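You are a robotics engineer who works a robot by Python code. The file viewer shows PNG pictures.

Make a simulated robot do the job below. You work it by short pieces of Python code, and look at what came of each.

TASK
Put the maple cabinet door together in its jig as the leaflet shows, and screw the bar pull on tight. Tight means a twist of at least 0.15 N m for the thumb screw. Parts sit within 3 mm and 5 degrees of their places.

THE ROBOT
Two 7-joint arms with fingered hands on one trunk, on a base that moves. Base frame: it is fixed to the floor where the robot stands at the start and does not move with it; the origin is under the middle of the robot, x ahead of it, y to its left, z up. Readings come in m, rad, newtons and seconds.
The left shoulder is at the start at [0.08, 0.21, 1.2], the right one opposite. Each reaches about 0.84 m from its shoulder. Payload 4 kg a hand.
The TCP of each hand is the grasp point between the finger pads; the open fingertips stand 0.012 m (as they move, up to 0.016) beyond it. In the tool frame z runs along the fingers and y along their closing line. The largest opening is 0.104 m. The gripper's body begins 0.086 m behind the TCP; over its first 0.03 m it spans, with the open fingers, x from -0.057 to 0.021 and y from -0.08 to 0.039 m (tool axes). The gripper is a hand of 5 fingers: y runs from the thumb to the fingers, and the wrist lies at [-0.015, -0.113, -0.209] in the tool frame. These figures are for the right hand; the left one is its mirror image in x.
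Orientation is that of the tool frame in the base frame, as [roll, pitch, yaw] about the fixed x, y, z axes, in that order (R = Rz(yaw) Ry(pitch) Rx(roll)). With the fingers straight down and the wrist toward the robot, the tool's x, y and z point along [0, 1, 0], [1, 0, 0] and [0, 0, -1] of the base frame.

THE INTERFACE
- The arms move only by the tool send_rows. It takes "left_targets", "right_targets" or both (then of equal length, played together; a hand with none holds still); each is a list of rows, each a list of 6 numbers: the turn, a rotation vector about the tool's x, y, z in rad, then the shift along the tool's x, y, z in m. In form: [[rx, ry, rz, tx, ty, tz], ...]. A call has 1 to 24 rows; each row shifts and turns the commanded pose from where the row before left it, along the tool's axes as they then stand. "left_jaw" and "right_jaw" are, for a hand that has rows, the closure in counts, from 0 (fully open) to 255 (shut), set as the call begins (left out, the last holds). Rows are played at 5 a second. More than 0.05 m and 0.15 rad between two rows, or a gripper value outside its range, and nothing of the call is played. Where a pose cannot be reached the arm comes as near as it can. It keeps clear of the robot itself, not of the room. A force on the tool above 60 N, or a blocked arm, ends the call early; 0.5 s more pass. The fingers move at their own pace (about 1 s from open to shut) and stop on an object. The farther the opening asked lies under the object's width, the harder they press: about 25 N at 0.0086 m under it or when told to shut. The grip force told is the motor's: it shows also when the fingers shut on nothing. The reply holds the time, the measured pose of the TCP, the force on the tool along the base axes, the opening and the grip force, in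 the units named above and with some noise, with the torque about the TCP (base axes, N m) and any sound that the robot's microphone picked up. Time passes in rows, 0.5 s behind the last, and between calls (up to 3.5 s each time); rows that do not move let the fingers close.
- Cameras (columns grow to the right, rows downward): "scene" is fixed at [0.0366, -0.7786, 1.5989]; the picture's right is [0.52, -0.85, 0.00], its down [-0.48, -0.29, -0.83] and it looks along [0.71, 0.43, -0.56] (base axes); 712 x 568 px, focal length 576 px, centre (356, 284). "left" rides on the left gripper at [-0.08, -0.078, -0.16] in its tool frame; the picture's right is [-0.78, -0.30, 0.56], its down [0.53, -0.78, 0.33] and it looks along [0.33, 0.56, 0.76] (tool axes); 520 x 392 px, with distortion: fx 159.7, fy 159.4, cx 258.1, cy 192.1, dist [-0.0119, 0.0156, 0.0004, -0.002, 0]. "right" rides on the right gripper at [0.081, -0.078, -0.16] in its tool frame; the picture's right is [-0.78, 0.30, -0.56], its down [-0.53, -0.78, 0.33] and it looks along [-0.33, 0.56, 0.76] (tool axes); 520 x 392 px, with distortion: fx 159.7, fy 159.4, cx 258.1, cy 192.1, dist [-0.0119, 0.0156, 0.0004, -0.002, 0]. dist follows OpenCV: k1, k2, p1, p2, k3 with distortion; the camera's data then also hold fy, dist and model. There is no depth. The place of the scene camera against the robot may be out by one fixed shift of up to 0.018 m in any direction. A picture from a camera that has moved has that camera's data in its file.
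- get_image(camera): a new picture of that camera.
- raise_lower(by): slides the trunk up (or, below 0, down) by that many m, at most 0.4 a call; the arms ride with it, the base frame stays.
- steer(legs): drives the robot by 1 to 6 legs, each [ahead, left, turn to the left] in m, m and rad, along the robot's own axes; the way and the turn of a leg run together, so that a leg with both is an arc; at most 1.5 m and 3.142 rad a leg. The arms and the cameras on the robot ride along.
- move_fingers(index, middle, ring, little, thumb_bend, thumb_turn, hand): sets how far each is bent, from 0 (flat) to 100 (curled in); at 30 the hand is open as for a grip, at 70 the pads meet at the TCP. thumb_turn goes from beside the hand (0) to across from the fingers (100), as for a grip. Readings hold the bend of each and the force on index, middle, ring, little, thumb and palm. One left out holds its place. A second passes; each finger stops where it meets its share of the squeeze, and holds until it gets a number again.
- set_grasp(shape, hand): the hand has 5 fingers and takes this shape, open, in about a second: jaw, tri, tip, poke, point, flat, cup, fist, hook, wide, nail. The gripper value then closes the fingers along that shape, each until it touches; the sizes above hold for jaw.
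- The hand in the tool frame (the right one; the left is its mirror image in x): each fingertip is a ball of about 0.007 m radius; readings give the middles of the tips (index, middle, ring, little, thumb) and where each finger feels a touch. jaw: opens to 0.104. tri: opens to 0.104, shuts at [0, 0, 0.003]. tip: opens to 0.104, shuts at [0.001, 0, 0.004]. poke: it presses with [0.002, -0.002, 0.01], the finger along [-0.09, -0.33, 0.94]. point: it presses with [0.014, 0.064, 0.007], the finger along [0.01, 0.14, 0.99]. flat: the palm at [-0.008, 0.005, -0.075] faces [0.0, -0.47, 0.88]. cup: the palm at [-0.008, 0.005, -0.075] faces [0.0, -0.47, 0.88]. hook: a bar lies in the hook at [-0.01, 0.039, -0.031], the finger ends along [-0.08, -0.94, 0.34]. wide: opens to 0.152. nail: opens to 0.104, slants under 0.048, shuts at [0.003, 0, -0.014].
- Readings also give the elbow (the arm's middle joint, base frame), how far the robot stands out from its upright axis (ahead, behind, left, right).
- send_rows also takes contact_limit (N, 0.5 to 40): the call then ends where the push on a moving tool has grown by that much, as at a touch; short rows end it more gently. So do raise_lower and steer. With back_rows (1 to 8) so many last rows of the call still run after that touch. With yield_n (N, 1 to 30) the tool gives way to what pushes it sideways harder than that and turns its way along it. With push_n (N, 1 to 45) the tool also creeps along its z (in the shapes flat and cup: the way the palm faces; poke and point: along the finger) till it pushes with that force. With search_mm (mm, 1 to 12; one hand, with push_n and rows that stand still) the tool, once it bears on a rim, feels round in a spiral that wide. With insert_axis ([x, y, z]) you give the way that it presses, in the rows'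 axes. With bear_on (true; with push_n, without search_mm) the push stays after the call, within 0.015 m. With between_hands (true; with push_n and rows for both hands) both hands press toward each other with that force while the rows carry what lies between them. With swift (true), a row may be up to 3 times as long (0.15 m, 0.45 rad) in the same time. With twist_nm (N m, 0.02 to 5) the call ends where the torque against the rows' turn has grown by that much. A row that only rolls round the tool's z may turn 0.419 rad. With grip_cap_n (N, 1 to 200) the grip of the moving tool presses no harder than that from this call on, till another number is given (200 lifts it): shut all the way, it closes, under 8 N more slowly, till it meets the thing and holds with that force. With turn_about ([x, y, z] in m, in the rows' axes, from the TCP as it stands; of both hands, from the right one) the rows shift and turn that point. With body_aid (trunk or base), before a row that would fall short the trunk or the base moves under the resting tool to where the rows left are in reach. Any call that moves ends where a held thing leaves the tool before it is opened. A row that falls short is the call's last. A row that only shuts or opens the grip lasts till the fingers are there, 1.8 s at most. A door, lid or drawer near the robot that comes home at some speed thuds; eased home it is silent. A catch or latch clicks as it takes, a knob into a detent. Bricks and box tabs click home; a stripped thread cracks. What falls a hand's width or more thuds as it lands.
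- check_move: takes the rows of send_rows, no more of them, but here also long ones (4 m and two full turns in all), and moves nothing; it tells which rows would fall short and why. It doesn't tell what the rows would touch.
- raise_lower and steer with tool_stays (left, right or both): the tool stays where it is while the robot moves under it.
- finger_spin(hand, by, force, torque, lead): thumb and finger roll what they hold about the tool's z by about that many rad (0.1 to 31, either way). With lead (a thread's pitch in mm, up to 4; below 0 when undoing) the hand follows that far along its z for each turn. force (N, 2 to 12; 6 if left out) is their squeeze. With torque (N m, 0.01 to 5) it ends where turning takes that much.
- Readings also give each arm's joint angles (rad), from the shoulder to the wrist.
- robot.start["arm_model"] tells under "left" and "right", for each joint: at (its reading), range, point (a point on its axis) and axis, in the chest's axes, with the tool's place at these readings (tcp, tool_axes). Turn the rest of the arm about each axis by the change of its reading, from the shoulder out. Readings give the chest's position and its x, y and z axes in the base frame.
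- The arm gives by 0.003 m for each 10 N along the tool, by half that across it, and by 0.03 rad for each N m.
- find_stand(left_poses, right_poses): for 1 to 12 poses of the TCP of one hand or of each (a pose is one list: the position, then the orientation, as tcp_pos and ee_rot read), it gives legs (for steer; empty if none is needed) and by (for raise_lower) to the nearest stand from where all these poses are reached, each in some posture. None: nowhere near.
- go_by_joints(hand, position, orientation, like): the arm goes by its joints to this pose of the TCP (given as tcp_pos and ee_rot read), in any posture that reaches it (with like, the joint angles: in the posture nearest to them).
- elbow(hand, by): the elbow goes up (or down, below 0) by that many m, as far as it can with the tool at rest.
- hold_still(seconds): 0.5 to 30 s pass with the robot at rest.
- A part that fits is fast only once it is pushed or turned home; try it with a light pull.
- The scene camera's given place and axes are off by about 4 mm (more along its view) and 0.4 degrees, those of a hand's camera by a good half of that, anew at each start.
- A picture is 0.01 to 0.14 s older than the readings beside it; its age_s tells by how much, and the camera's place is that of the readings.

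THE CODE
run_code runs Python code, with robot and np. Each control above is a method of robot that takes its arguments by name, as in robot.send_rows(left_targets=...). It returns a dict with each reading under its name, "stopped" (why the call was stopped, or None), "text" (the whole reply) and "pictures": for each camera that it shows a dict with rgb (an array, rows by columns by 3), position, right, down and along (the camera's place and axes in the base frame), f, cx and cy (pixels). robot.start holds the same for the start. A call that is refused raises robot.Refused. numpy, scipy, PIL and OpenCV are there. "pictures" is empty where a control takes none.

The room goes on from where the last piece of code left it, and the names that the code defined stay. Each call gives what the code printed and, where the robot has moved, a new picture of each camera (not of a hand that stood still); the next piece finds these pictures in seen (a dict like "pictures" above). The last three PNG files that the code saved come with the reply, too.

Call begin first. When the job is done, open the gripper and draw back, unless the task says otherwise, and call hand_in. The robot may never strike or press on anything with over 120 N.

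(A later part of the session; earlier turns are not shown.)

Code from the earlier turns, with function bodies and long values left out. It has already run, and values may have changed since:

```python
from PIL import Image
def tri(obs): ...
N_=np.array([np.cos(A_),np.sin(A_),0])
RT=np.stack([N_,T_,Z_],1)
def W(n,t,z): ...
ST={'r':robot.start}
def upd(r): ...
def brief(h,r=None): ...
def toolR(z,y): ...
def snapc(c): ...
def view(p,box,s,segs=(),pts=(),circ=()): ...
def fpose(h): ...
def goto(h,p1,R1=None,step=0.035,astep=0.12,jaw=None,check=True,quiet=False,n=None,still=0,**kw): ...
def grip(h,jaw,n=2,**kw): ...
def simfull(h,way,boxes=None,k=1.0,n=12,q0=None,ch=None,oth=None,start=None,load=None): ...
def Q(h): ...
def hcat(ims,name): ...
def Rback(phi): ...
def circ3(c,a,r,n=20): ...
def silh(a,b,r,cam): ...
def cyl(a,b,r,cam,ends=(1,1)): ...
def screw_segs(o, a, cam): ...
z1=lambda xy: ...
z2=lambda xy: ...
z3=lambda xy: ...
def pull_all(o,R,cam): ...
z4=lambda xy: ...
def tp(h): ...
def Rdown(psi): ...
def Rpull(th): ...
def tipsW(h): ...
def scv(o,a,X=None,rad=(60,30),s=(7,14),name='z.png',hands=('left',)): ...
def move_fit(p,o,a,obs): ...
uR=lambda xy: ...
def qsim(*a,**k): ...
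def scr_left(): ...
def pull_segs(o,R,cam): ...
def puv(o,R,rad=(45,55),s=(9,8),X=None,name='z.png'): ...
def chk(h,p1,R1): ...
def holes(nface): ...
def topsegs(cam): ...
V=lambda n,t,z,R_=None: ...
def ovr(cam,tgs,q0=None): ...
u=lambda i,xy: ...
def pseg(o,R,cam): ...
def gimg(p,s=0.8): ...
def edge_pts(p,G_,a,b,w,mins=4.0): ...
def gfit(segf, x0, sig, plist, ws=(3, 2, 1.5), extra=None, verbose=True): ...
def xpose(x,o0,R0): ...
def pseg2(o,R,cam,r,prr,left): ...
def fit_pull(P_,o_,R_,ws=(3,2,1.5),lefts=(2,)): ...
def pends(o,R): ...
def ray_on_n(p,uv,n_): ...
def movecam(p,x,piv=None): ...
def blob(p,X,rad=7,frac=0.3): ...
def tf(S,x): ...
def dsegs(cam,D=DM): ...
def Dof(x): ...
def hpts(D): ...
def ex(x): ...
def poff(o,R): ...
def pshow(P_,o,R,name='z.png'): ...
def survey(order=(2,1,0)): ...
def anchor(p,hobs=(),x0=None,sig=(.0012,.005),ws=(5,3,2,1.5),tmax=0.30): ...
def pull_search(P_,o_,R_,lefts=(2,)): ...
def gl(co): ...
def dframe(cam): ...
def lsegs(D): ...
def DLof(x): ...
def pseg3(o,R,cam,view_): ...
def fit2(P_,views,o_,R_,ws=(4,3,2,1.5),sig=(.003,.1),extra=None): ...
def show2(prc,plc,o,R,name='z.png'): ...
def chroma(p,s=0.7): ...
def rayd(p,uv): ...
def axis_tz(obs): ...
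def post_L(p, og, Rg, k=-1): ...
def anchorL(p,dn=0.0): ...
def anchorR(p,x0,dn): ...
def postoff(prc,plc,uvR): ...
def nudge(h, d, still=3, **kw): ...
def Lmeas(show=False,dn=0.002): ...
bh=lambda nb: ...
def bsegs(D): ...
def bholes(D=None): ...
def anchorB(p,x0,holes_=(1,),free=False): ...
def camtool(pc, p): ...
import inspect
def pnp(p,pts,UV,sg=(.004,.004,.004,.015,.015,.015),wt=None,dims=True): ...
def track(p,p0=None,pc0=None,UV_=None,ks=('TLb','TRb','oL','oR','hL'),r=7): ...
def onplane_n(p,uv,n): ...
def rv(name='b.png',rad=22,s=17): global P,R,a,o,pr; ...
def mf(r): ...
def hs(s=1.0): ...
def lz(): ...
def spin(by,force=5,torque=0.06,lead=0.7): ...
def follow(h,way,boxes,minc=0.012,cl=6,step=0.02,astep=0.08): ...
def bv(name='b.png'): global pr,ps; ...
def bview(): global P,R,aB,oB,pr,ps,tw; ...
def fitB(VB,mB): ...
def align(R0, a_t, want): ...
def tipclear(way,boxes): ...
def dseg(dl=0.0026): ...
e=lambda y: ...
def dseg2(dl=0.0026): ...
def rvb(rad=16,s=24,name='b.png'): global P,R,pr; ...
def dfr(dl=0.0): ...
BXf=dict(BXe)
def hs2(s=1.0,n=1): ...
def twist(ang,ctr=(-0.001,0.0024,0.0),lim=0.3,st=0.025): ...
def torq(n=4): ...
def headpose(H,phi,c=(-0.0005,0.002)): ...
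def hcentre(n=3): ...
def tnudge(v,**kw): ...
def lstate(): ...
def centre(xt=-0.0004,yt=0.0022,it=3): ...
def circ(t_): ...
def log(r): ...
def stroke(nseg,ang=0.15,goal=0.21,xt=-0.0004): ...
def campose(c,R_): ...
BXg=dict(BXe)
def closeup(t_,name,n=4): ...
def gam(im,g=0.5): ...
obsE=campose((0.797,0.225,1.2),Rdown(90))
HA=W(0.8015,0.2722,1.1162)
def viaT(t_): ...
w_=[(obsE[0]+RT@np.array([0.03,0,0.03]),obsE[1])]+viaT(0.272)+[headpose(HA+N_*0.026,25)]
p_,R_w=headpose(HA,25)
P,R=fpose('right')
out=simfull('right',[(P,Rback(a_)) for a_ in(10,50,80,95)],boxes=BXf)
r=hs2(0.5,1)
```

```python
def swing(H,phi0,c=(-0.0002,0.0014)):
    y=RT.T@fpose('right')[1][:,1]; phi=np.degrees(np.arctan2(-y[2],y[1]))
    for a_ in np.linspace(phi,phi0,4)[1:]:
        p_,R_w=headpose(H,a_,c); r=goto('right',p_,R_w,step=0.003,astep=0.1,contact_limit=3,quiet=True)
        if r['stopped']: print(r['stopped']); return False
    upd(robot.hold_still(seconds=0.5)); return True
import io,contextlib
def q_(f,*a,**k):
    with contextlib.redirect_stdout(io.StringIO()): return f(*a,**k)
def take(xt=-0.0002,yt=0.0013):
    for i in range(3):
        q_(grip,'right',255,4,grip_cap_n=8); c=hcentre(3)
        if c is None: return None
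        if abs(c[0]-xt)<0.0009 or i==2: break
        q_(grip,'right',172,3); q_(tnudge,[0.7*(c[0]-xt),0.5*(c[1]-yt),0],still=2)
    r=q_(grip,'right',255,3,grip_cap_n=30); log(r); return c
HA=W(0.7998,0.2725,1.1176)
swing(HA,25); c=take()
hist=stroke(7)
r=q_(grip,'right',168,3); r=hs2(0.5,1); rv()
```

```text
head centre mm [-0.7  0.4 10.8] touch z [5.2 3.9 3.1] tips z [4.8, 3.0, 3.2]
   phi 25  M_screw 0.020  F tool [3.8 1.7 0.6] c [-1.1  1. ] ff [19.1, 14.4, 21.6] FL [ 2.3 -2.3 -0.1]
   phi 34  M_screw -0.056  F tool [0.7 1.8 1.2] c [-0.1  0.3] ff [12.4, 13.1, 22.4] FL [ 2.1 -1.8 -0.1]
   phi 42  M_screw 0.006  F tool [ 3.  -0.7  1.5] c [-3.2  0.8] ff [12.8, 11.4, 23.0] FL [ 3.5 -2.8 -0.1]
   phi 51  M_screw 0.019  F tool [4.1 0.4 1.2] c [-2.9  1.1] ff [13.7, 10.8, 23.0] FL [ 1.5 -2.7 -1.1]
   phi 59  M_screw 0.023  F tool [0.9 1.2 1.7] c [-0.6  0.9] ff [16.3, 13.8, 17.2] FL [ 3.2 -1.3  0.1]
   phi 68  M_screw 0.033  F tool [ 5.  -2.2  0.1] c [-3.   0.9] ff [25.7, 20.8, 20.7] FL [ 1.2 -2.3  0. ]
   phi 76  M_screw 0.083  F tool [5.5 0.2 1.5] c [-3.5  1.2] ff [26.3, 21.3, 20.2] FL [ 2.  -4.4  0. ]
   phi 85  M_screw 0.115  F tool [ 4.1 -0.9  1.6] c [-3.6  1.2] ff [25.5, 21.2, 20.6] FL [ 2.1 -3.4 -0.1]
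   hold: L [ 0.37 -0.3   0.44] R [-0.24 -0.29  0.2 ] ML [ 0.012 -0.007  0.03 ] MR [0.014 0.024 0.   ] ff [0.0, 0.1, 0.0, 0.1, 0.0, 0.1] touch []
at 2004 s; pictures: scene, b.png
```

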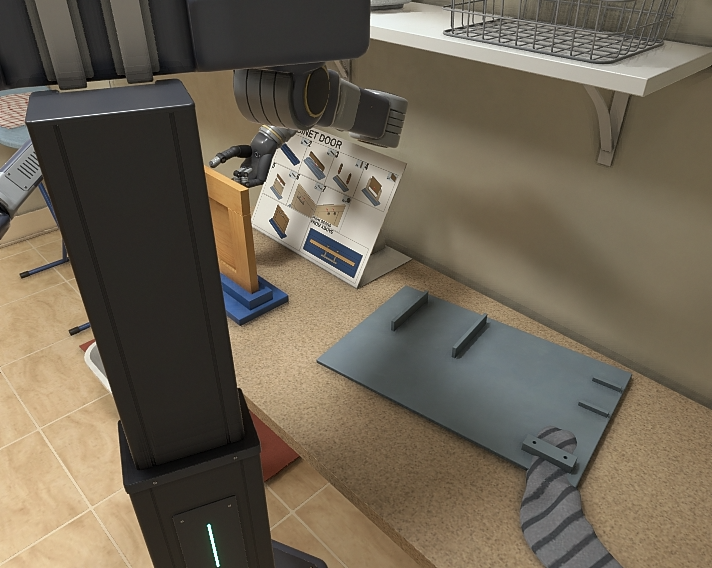

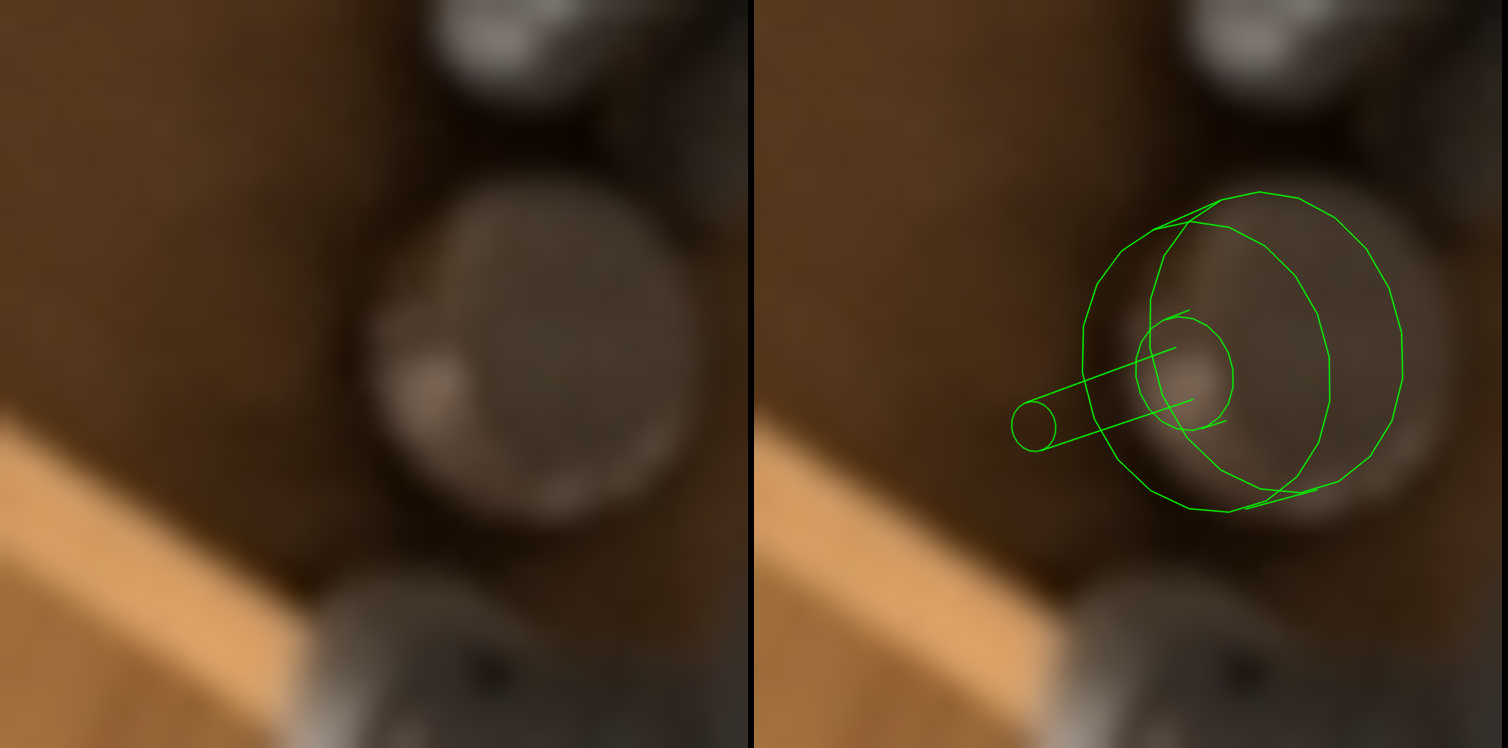

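```python
HA=W(0.8005,0.2722,1.1172)
swing(HA,25); c=take(xt=0.0002)
hist=stroke(7,goal=0.22,xt=0.0)
for i in range(2): log(upd(robot.hold_still(seconds=0.5)))
r=q_(grip,'right',168,3); r=hs2(0.5,1); r=lstate(); rv()
```

```text
head centre mm [-1.3  1.  11. ] touch z [4.  4.3 3.4] tips z [3.3, 4.1, 2.5]
   head centre mm [ 0.5  0.6 10.8] touch z [4.1 4.1 1.6] tips z [3.3, 3.2, 2.2]
   phi 25  M_screw 0.021  F tool [2.  1.  1.3] c [0.5 0.8] ff [14.5, 12.1, 22.4] FL [ 1.4 -1.4  0.2]
   phi 34  M_screw 0.032  F tool [3.1 1.2 1.2] c [-1.3  0.9] ff [14.3, 12.6, 22.8] FL [ 1.4 -2.8  0.3]
   phi 42  M_screw 0.075  F tool [4.  1.9 0.1] c [-1.9  0.9] ff [15.0, 12.3, 23.2] FL [ 0.9 -2.3 -0.3]
   phi 51  M_screw 0.112  F tool [4.2 1.  0.9] c [0.4 0.5] ff [15.8, 10.9, 23.4] FL [ 1.8 -2.1 -0.3]
   phi 59  M_screw 0.117  F tool [3.2 0.8 1. ] c [-0.3  0.4] ff [15.5, 10.1, 22.5] FL [ 0.6 -2.4  0.3]
   phi 68  M_screw 0.166  F tool [1.4 0.2 1. ] c [0.6 1. ] ff [15.1, 10.6, 22.7] FL [ 1.  -1.5  0.4]
   phi 77  M_screw 0.153  F tool [ 0.4 -1.  -1.2] c [-0.8  0.4] ff [14.6, 9.6, 23.7] FL [ 0.8 -0.5 -0.5]
   phi 85  M_screw 0.033  F tool [-4.2 -0.7  0.6] c [ 3.1 -0.2] ff [16.4, 10.9, 24.2] FL [ 0.1  2.6 -0.6]
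   phi 86  M_screw -0.019  F tool [-3.6 -0.3 -0.9] c [ 4. -0.] ff [16.2, 12.2, 24.4] FL [ 0.5  2.4 -0.7]
   phi 86  M_screw -0.060  F tool [-2.7 -0.7 -0. ] c [ 3.  -0.2] ff [16.0, 13.8, 24.1] FL [0.9 2.8 0.5]
   hold: L [0.97 0.23 0.02] R [-0.38  0.08 -0.38] ML [-0.01  -0.003  0.02 ] MR [ 0.003 -0.01   0.03 ] ff [0.0, 0.0, 0.0, 0.0, 0.1, 0.0] touch []
   L [0.94 0.15 0.11] ff [5.5, 3.0, 0.0, 0.1, 9.1, 0.0] touch [[-8.7, 4.8, 0.9], [9.0, 4.0, 0.5], None, None, [0.2, -5.1, 0.2]]
at 2031 s; pictures: scene, b.png
```

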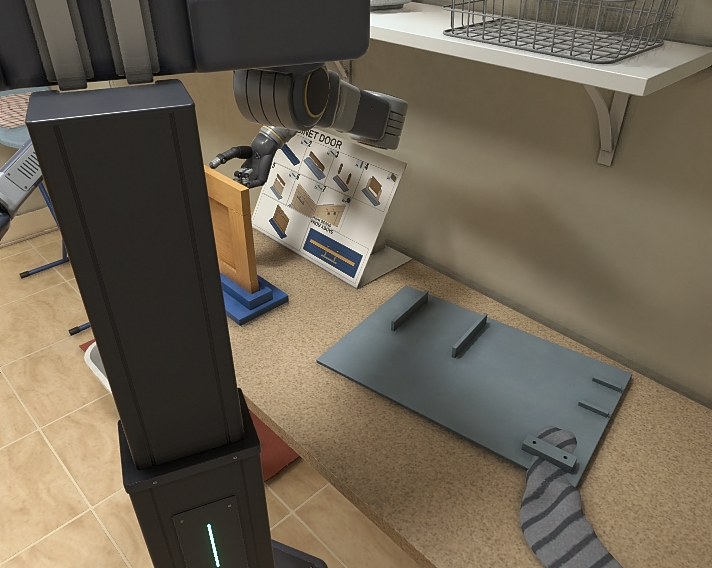

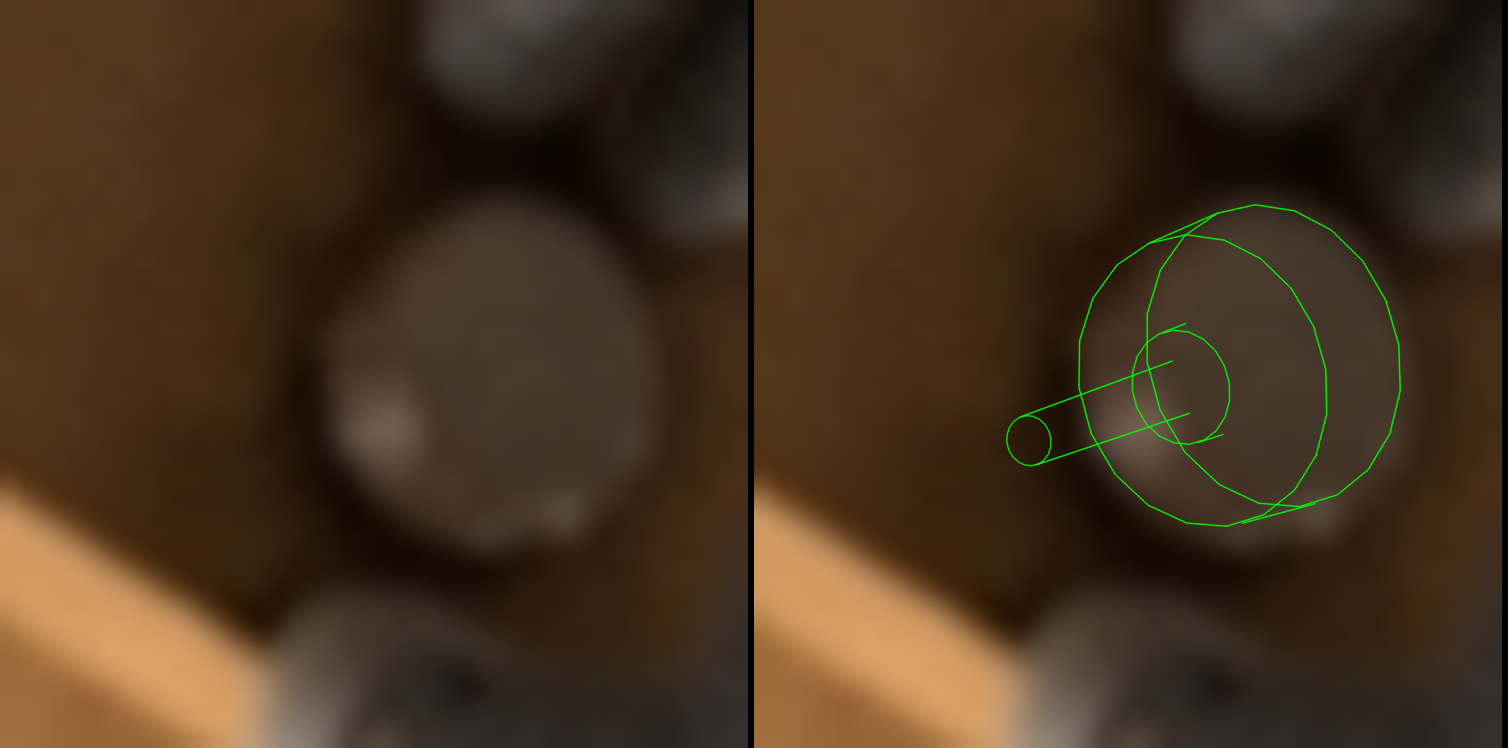

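```python
def fast(H,xt=-0.001,rate=0.13,n=8,lim=0.24,phi0=22):
    swing(H,phi0,c=(xt,0.0012)); c=take(xt=xt,yt=0.0012)
    if c is None: return
    r=upd(robot.hold_still(seconds=0.5)); Ms0,Ft,c_=log(r)
    r=upd(robot.send_rows(right_targets=[[0,0,rate,0,0,0]]*n,turn_about=[xt,0.001,0.0],twist_nm=lim)); log(r); print('   stopped:',r['stopped'])
    print([l for l in r['text'].split('\n') if not l.startswith(('left_','right_','trunk','robot x','stands','chest','time'))])
    for i in range(2): log(upd(robot.hold_still(seconds=0.5)))
    r=q_(grip,'right',168,3); r=hs2(0.5,1)
fast(W(0.8003,0.2725,1.1174)); r=lstate(); rv()
```

```text
head centre mm [-1.1  1.  11. ] touch z [4.3 3.7 2.7] tips z [4.1, 3.8, 3.2]
   phi 22  M_screw 0.061  F tool [-0.2 -0.2 -0.4] c [-0.4  1.1] ff [6.4, 8.0, 15.4] FL [1.6 0.2 0.1]
   phi 22  M_screw 0.035  F tool [ 0.2 -0.5 -0.6] c [-1.   0.7] ff [6.5, 9.0, 15.6] FL [-0.   0.5 -0.2]
   phi 82  M_screw -0.031  F tool [2.1 0.5 0.8] c None ff [0.0, 1.7, 0.0] FL [ 0.5 -0.7  0.2]
   stopped: None
["right joints allow a turn about the tool's z of: [0.698, -2.269]"]
   phi 82  M_screw 0.001  F tool [-0.6 -0.4  1.1] c None ff [0.0, 2.7, 0.1] FL [-0.8  1.2  0.5]
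   phi 82  M_screw 0.006  F tool [ 1.8  0.6 -0.4] c None ff [0.0, 0.6, 0.0] FL [-0.5  1.   0.5]
   hold: L [-1.91 -2.59  3.33] R [  0.55   6.85 -10.5 ] ML [ 0.135 -0.119  0.12 ] MR [-0.106 -0.07  -0.03 ] ff [0.0, 0.0, 0.0, 0.0, 11.1, 0.0] touch [None, None, None, None, [-3.3, -34.4, 5.0]]
   L [ 0.05 -2.17  2.08] ff [4.9, 4.8, 0.1, 0.1, 0.0, 0.0] touch [[-12.3, 13.9, -25.9], [7.4, 43.4, -26.8], None, None, None]
at 2048 s; pictures: scene, right, left, b.png
```

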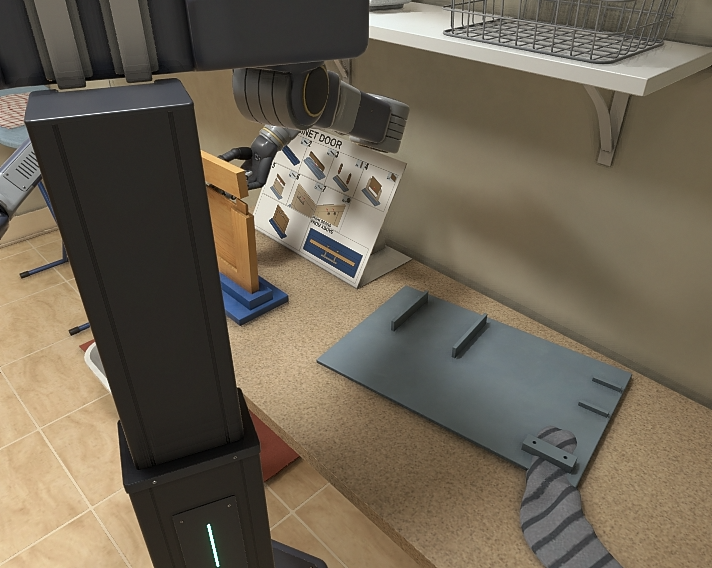

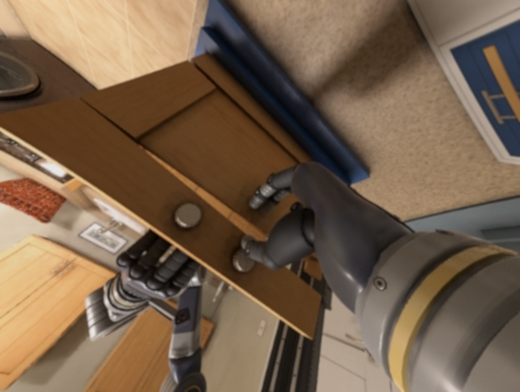

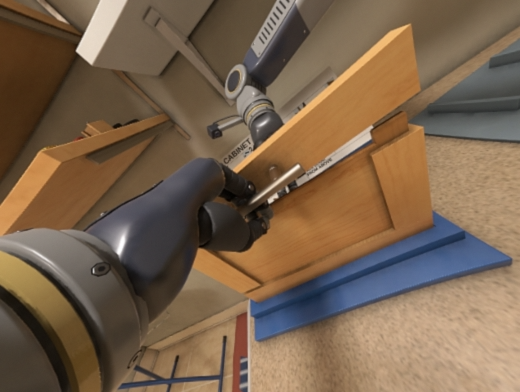

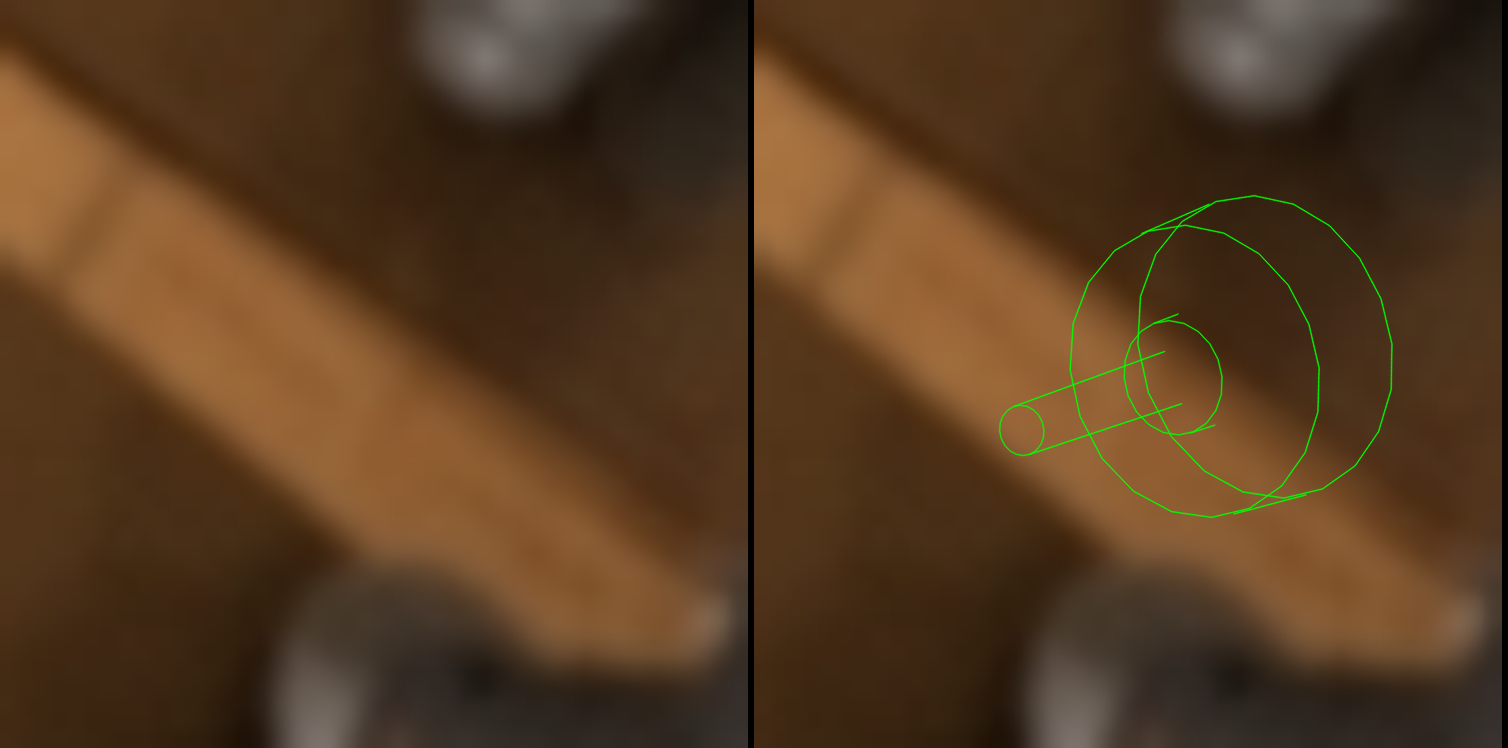

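```python
r=ST['r']; print(r['text'][:2200]); brief('left'); brief('right')
pl=snapc('left'); pr=snapc('right'); ps=snapc('scene')
Image.fromarray(view(pl,(170,0,520,330),4)).save('a.png')
Image.fromarray(view(pr,(0,20,380,360),4)).save('b.png')
hcat([view(ps,(190,135,290,235),8),view(ps,(190,135,290,235),8,segs=dfr(0))],'c.png')
```

```text
time: 2047.7
left_tcp_pos: [0.7902, 0.1117, 1.1224]
left_ee_rot: [2.717, 0.002, 1.282]
left_ft_force: [-0.7, -1.6, 0.8]
left_mean force: [-0.51, -2.11, 2.08]
left_torque: [0.05, -0.11, 0.12]
left_opening: 0.0
left_grasp_force: 9.2
left_shape: tri
left_bend: [70.0, 71.0, 100.0, 100.0, 73.0, 100.0]
left_finger forces: [4.9, 4.8, 0.1, 0.1, 0.0, 0.0]
left_fingertips: [[-0.0101, 0.0061, 0.0043], [0.0092, 0.0043, 0.0022], [0.0252, -0.0043, -0.0639], [0.0371, -0.0046, -0.0697], [-0.0012, -0.0024, 0.0009]]
left_touch: [[-0.0123, 0.0139, -0.0259], [0.0074, 0.0434, -0.0268], -, -, -]
left_joint angles: [0.29, 0.644, -0.897, 1.506, 1.105, -0.983, -0.641]
left_elbow: [0.3392, 0.1127, 1.1529]
right_tcp_pos: [0.8441, 0.0615, 1.1146]
right_ee_rot: [-1.575, -0.135, 1.298]
right_ft_force: [0.9, 6.2, -7.8]
right_mean force: [0.72, 5.97, -8.18]
right_torque: [-0.14, -0.06, -0.03]
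right_opening: 0.0383
right_grasp_force: 0.2
right_shape: tri
right_bend: [57.0, 56.0, 95.0, 96.0, 54.0, 100.0]
right_finger forces: [0.0, 0.0, 0.1, 0.1, 9.5, 0.0]
right_fingertips: [[0.0084, 0.0239, 0.0041], [-0.0098, 0.0245, 0.0045], [-0.0246, -0.0063, -0.0553], [-0.0372, -0.0081, -0.0621], [-0.0004, -0.0245, 0.0016]]
right_touch: [-, -, -, -, [-0.0038, -0.0315, 0.0038]]
right_joint angles: [0.859, 1.136, -1.494, 0.97, 2.082, -1.557, 1.178]
right_elbow: [0.91, -0.296, 1.273]
trunk travel left (down, up): [-0.777, 0.063]
robot x, y, heading: [0.4149, -0.24, 0.94]
stands out: [0.582, 0.27, 0.343, 0.501]
chest position: [0.423, -0.2364, 1.4022]
chest axes: [[0.5897, 0.8076, -0.0041], [-0.8076, 0.5898, 0.0006], [0.0029, 0.0029, 1.0]]
left T [0.7349 0.3111 1.1224] z [ 0.412 -0.014 -0.911] y [ 0.911 -0.025  0.412] F [-0.3 -1.7  0.8] M [ 0.08 -0.09  0.12] op 0.0 gf 9.2 | stop: None
right T [0.7999 0.2764 1.1146] z [-1.     0.013 -0.004] y [ 0.006  0.135 -0.991] F [-0.7  6.2 -7.8] M [-0.12 -0.09 -0.03] op 0.0383 gf 0.2 | stop: None
at 2048 s; pictures: a.png, b.png, c.png
```

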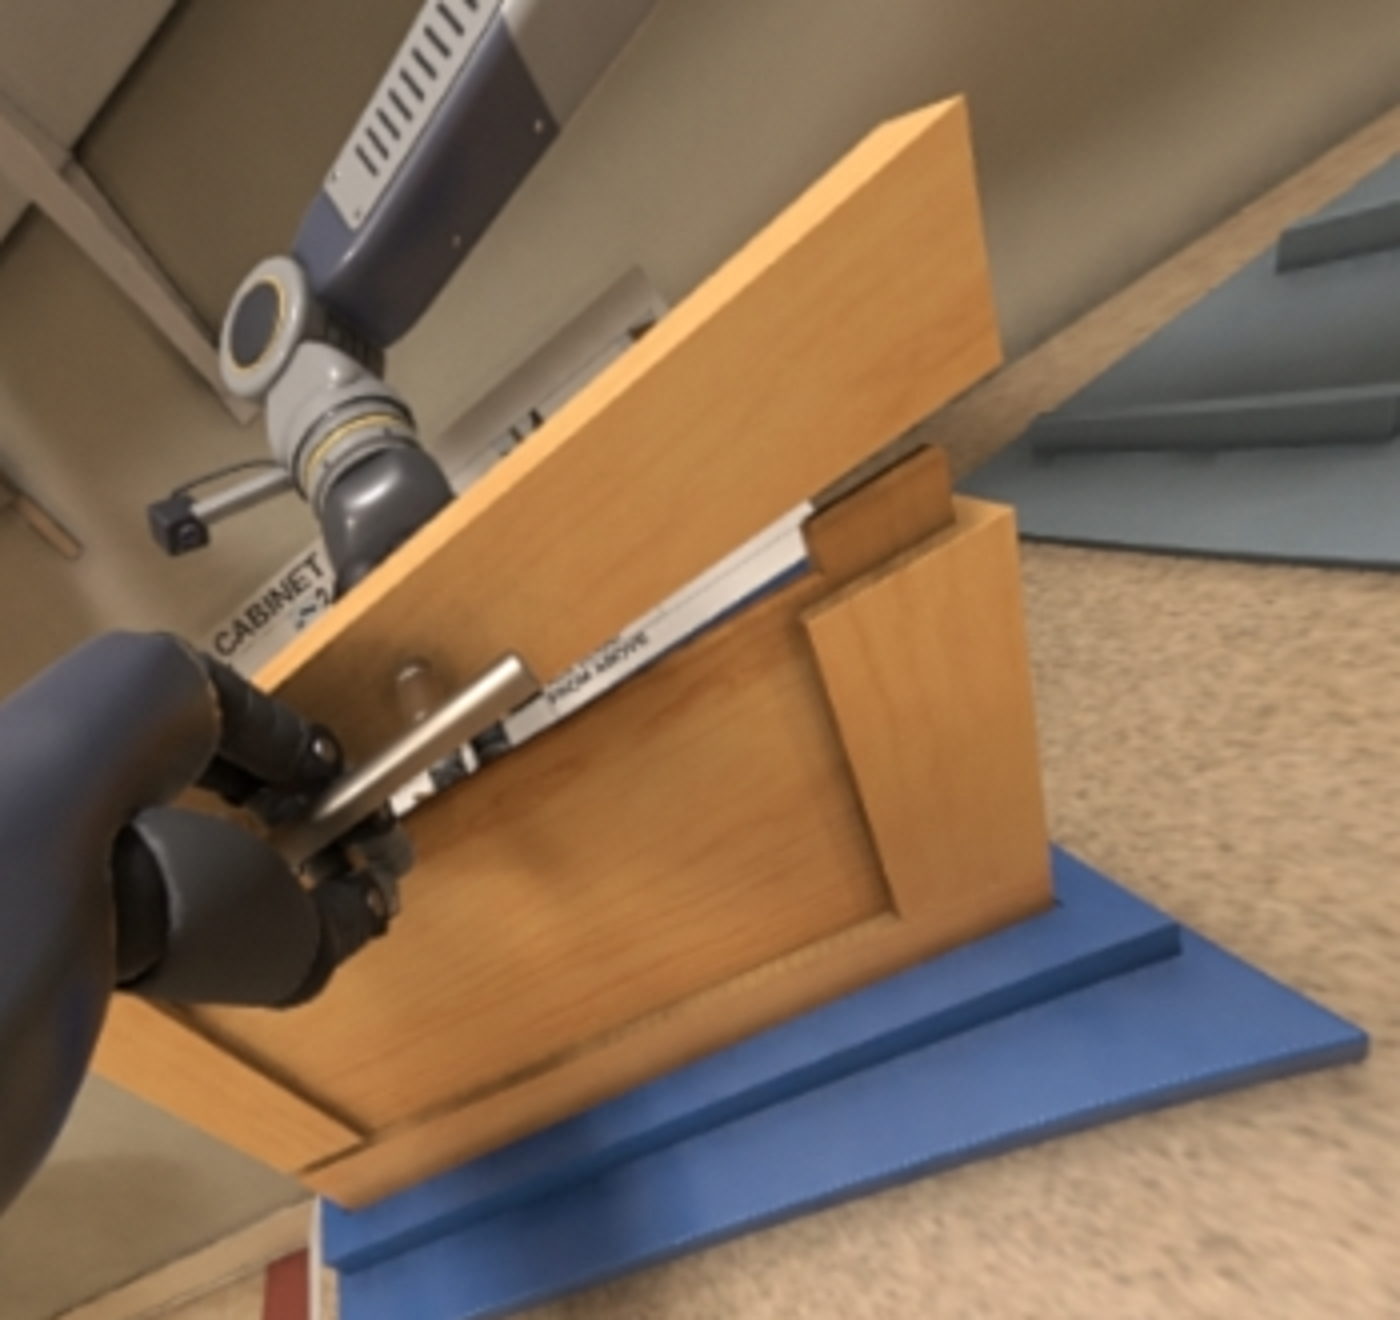

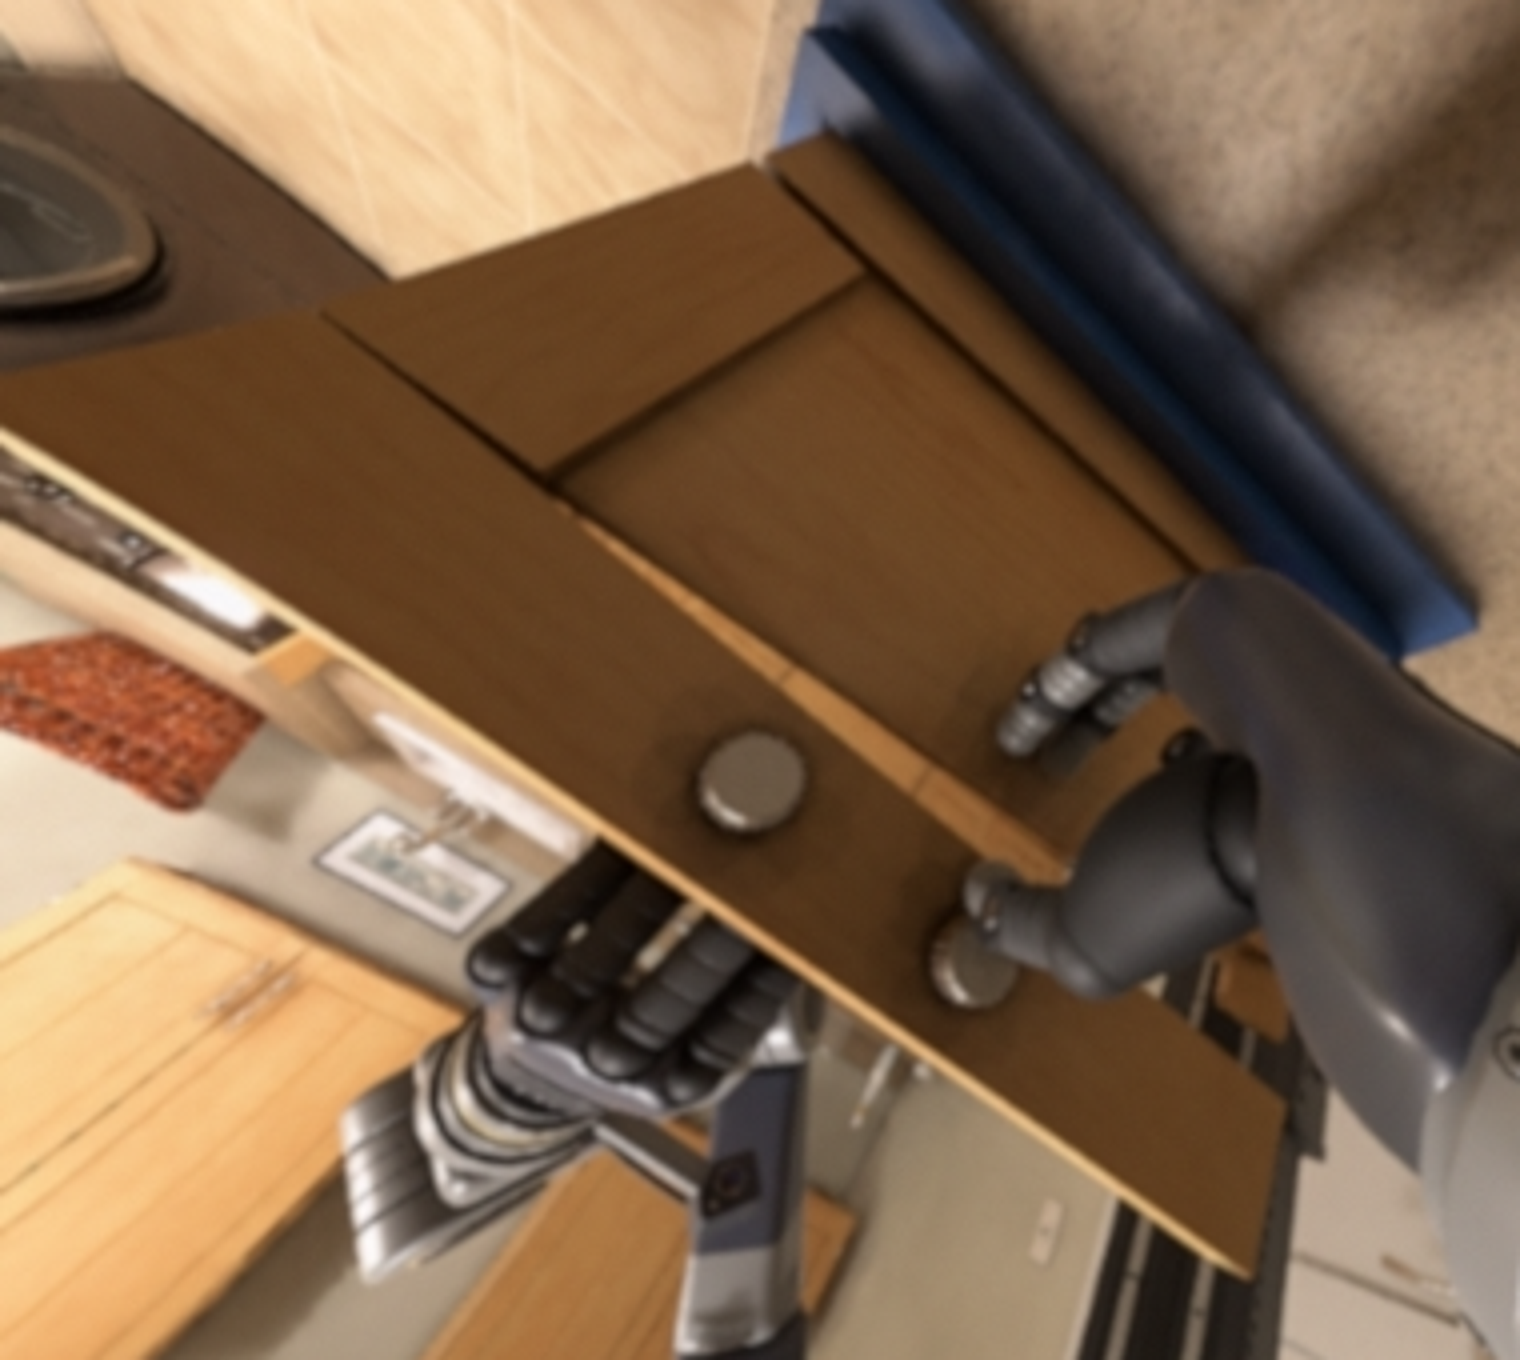

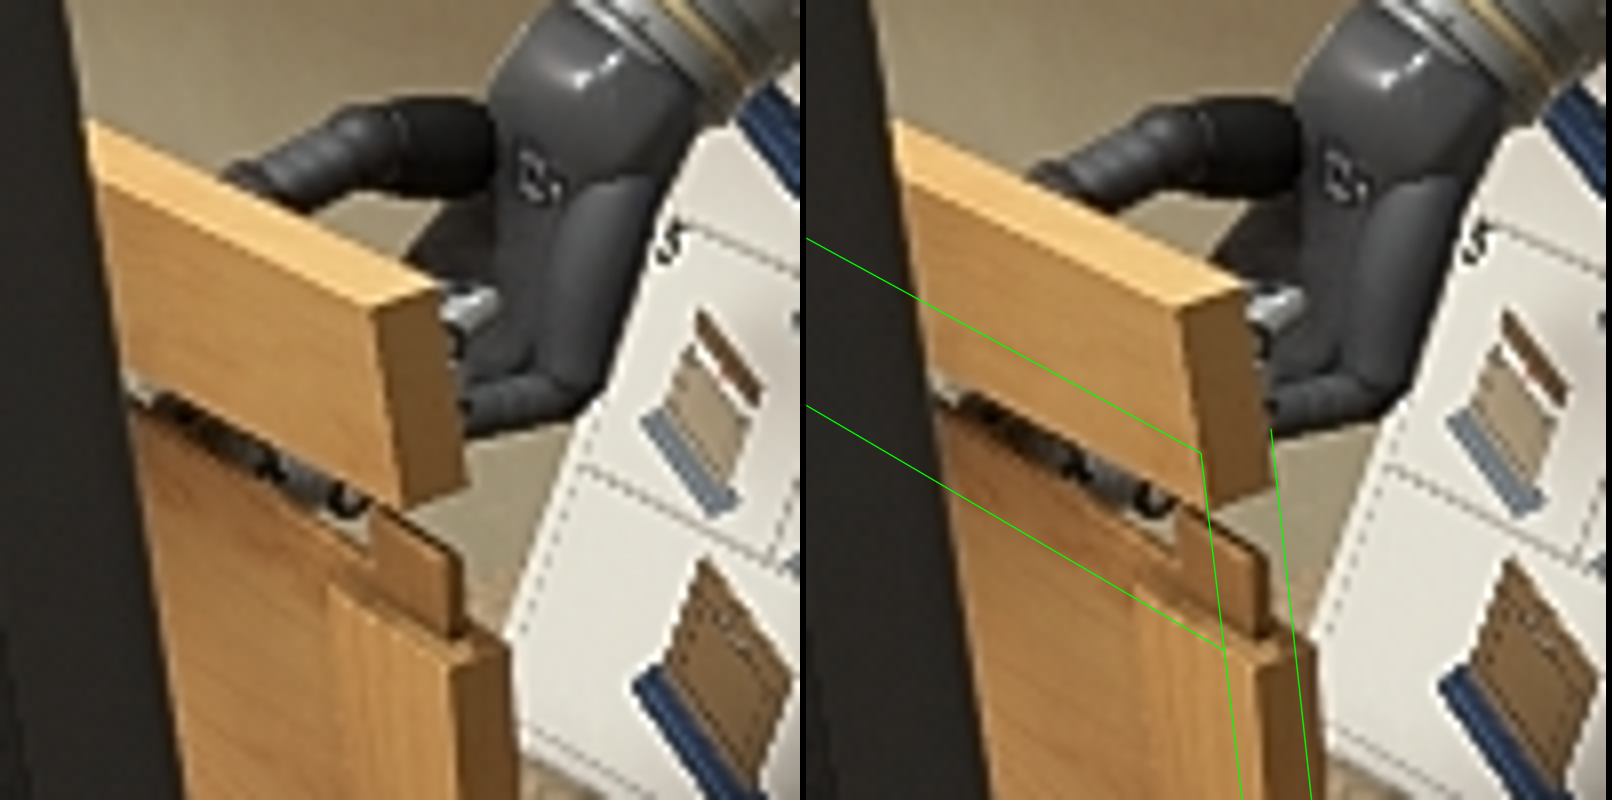

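```python
def uv(x,y,x0,y0,s): return (x0+(x+.5)/s-.5,y0+(y+.5)/s-.5)
Lp={'sFT':(964,96),'sFB':(1001,360),'sBT':(885,122),'rFT':(1015,507),'rBT':(957,495),'rIn':(805,620)}
Sp={'sFT':(372,309),'sFB':(403,511),'sBT':(435,287),'rFT':(446,661),'rBT':(506,638),'rIn':(328,584)}
for k in Lp:
    print(k,tri([(pl,*uv(*Lp[k],170,0,4)),(ps,*uv(*Sp[k],190,135,8))]))
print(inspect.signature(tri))
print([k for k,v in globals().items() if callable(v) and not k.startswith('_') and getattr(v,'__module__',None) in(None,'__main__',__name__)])
```

```text
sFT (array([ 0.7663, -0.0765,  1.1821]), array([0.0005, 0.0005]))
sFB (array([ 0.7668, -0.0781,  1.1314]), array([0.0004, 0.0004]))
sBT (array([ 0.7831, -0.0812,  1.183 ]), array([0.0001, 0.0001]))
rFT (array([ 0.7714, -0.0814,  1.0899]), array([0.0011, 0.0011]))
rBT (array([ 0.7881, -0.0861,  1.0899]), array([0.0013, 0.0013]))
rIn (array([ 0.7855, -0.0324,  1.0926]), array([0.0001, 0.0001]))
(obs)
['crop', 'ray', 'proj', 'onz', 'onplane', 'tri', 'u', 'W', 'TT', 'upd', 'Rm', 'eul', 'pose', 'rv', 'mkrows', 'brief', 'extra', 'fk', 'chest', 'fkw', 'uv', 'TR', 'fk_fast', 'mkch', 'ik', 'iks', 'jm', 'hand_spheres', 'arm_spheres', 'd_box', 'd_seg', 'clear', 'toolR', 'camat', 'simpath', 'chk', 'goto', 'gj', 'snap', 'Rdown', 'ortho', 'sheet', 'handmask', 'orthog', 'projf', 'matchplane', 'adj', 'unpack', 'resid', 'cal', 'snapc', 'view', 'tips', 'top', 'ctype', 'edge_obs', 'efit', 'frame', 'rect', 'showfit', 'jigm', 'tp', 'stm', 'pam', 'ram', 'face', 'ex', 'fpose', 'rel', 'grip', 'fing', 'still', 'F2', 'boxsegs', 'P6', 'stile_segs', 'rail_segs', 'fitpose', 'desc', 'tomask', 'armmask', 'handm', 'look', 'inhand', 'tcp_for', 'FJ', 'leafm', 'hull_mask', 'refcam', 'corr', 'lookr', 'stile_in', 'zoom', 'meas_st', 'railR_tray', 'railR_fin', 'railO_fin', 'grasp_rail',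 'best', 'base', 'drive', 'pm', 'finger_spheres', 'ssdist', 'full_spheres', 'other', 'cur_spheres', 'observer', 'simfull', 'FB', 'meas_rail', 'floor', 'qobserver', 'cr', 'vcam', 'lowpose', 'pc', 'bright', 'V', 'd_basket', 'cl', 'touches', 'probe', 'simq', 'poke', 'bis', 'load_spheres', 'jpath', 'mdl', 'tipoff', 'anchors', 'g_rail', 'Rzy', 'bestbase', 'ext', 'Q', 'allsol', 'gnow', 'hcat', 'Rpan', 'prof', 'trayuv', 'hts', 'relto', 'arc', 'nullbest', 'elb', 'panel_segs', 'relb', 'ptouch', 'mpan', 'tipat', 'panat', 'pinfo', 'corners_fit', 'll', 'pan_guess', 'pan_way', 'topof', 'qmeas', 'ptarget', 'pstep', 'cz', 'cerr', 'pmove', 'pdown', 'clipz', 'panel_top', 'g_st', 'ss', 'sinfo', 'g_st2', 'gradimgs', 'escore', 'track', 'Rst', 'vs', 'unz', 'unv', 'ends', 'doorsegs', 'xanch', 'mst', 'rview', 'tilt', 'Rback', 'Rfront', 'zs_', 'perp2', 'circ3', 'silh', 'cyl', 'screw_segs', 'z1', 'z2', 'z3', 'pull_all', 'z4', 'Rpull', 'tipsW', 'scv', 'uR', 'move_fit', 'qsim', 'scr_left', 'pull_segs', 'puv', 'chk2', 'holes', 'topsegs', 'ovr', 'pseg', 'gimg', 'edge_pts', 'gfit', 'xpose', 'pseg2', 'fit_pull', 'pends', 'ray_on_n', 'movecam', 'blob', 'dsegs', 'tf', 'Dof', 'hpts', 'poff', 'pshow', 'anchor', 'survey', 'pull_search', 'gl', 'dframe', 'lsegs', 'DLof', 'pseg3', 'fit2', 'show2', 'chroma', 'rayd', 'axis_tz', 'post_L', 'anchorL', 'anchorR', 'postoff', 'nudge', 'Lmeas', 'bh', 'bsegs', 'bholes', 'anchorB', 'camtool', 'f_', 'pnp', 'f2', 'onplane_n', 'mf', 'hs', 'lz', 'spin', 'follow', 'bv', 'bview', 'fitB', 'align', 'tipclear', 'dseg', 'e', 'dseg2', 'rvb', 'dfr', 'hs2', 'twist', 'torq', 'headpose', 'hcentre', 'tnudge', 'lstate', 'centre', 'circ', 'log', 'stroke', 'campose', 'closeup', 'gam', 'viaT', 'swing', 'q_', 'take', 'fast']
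at 2048 s; pictures: none, as the robot has not moved
```

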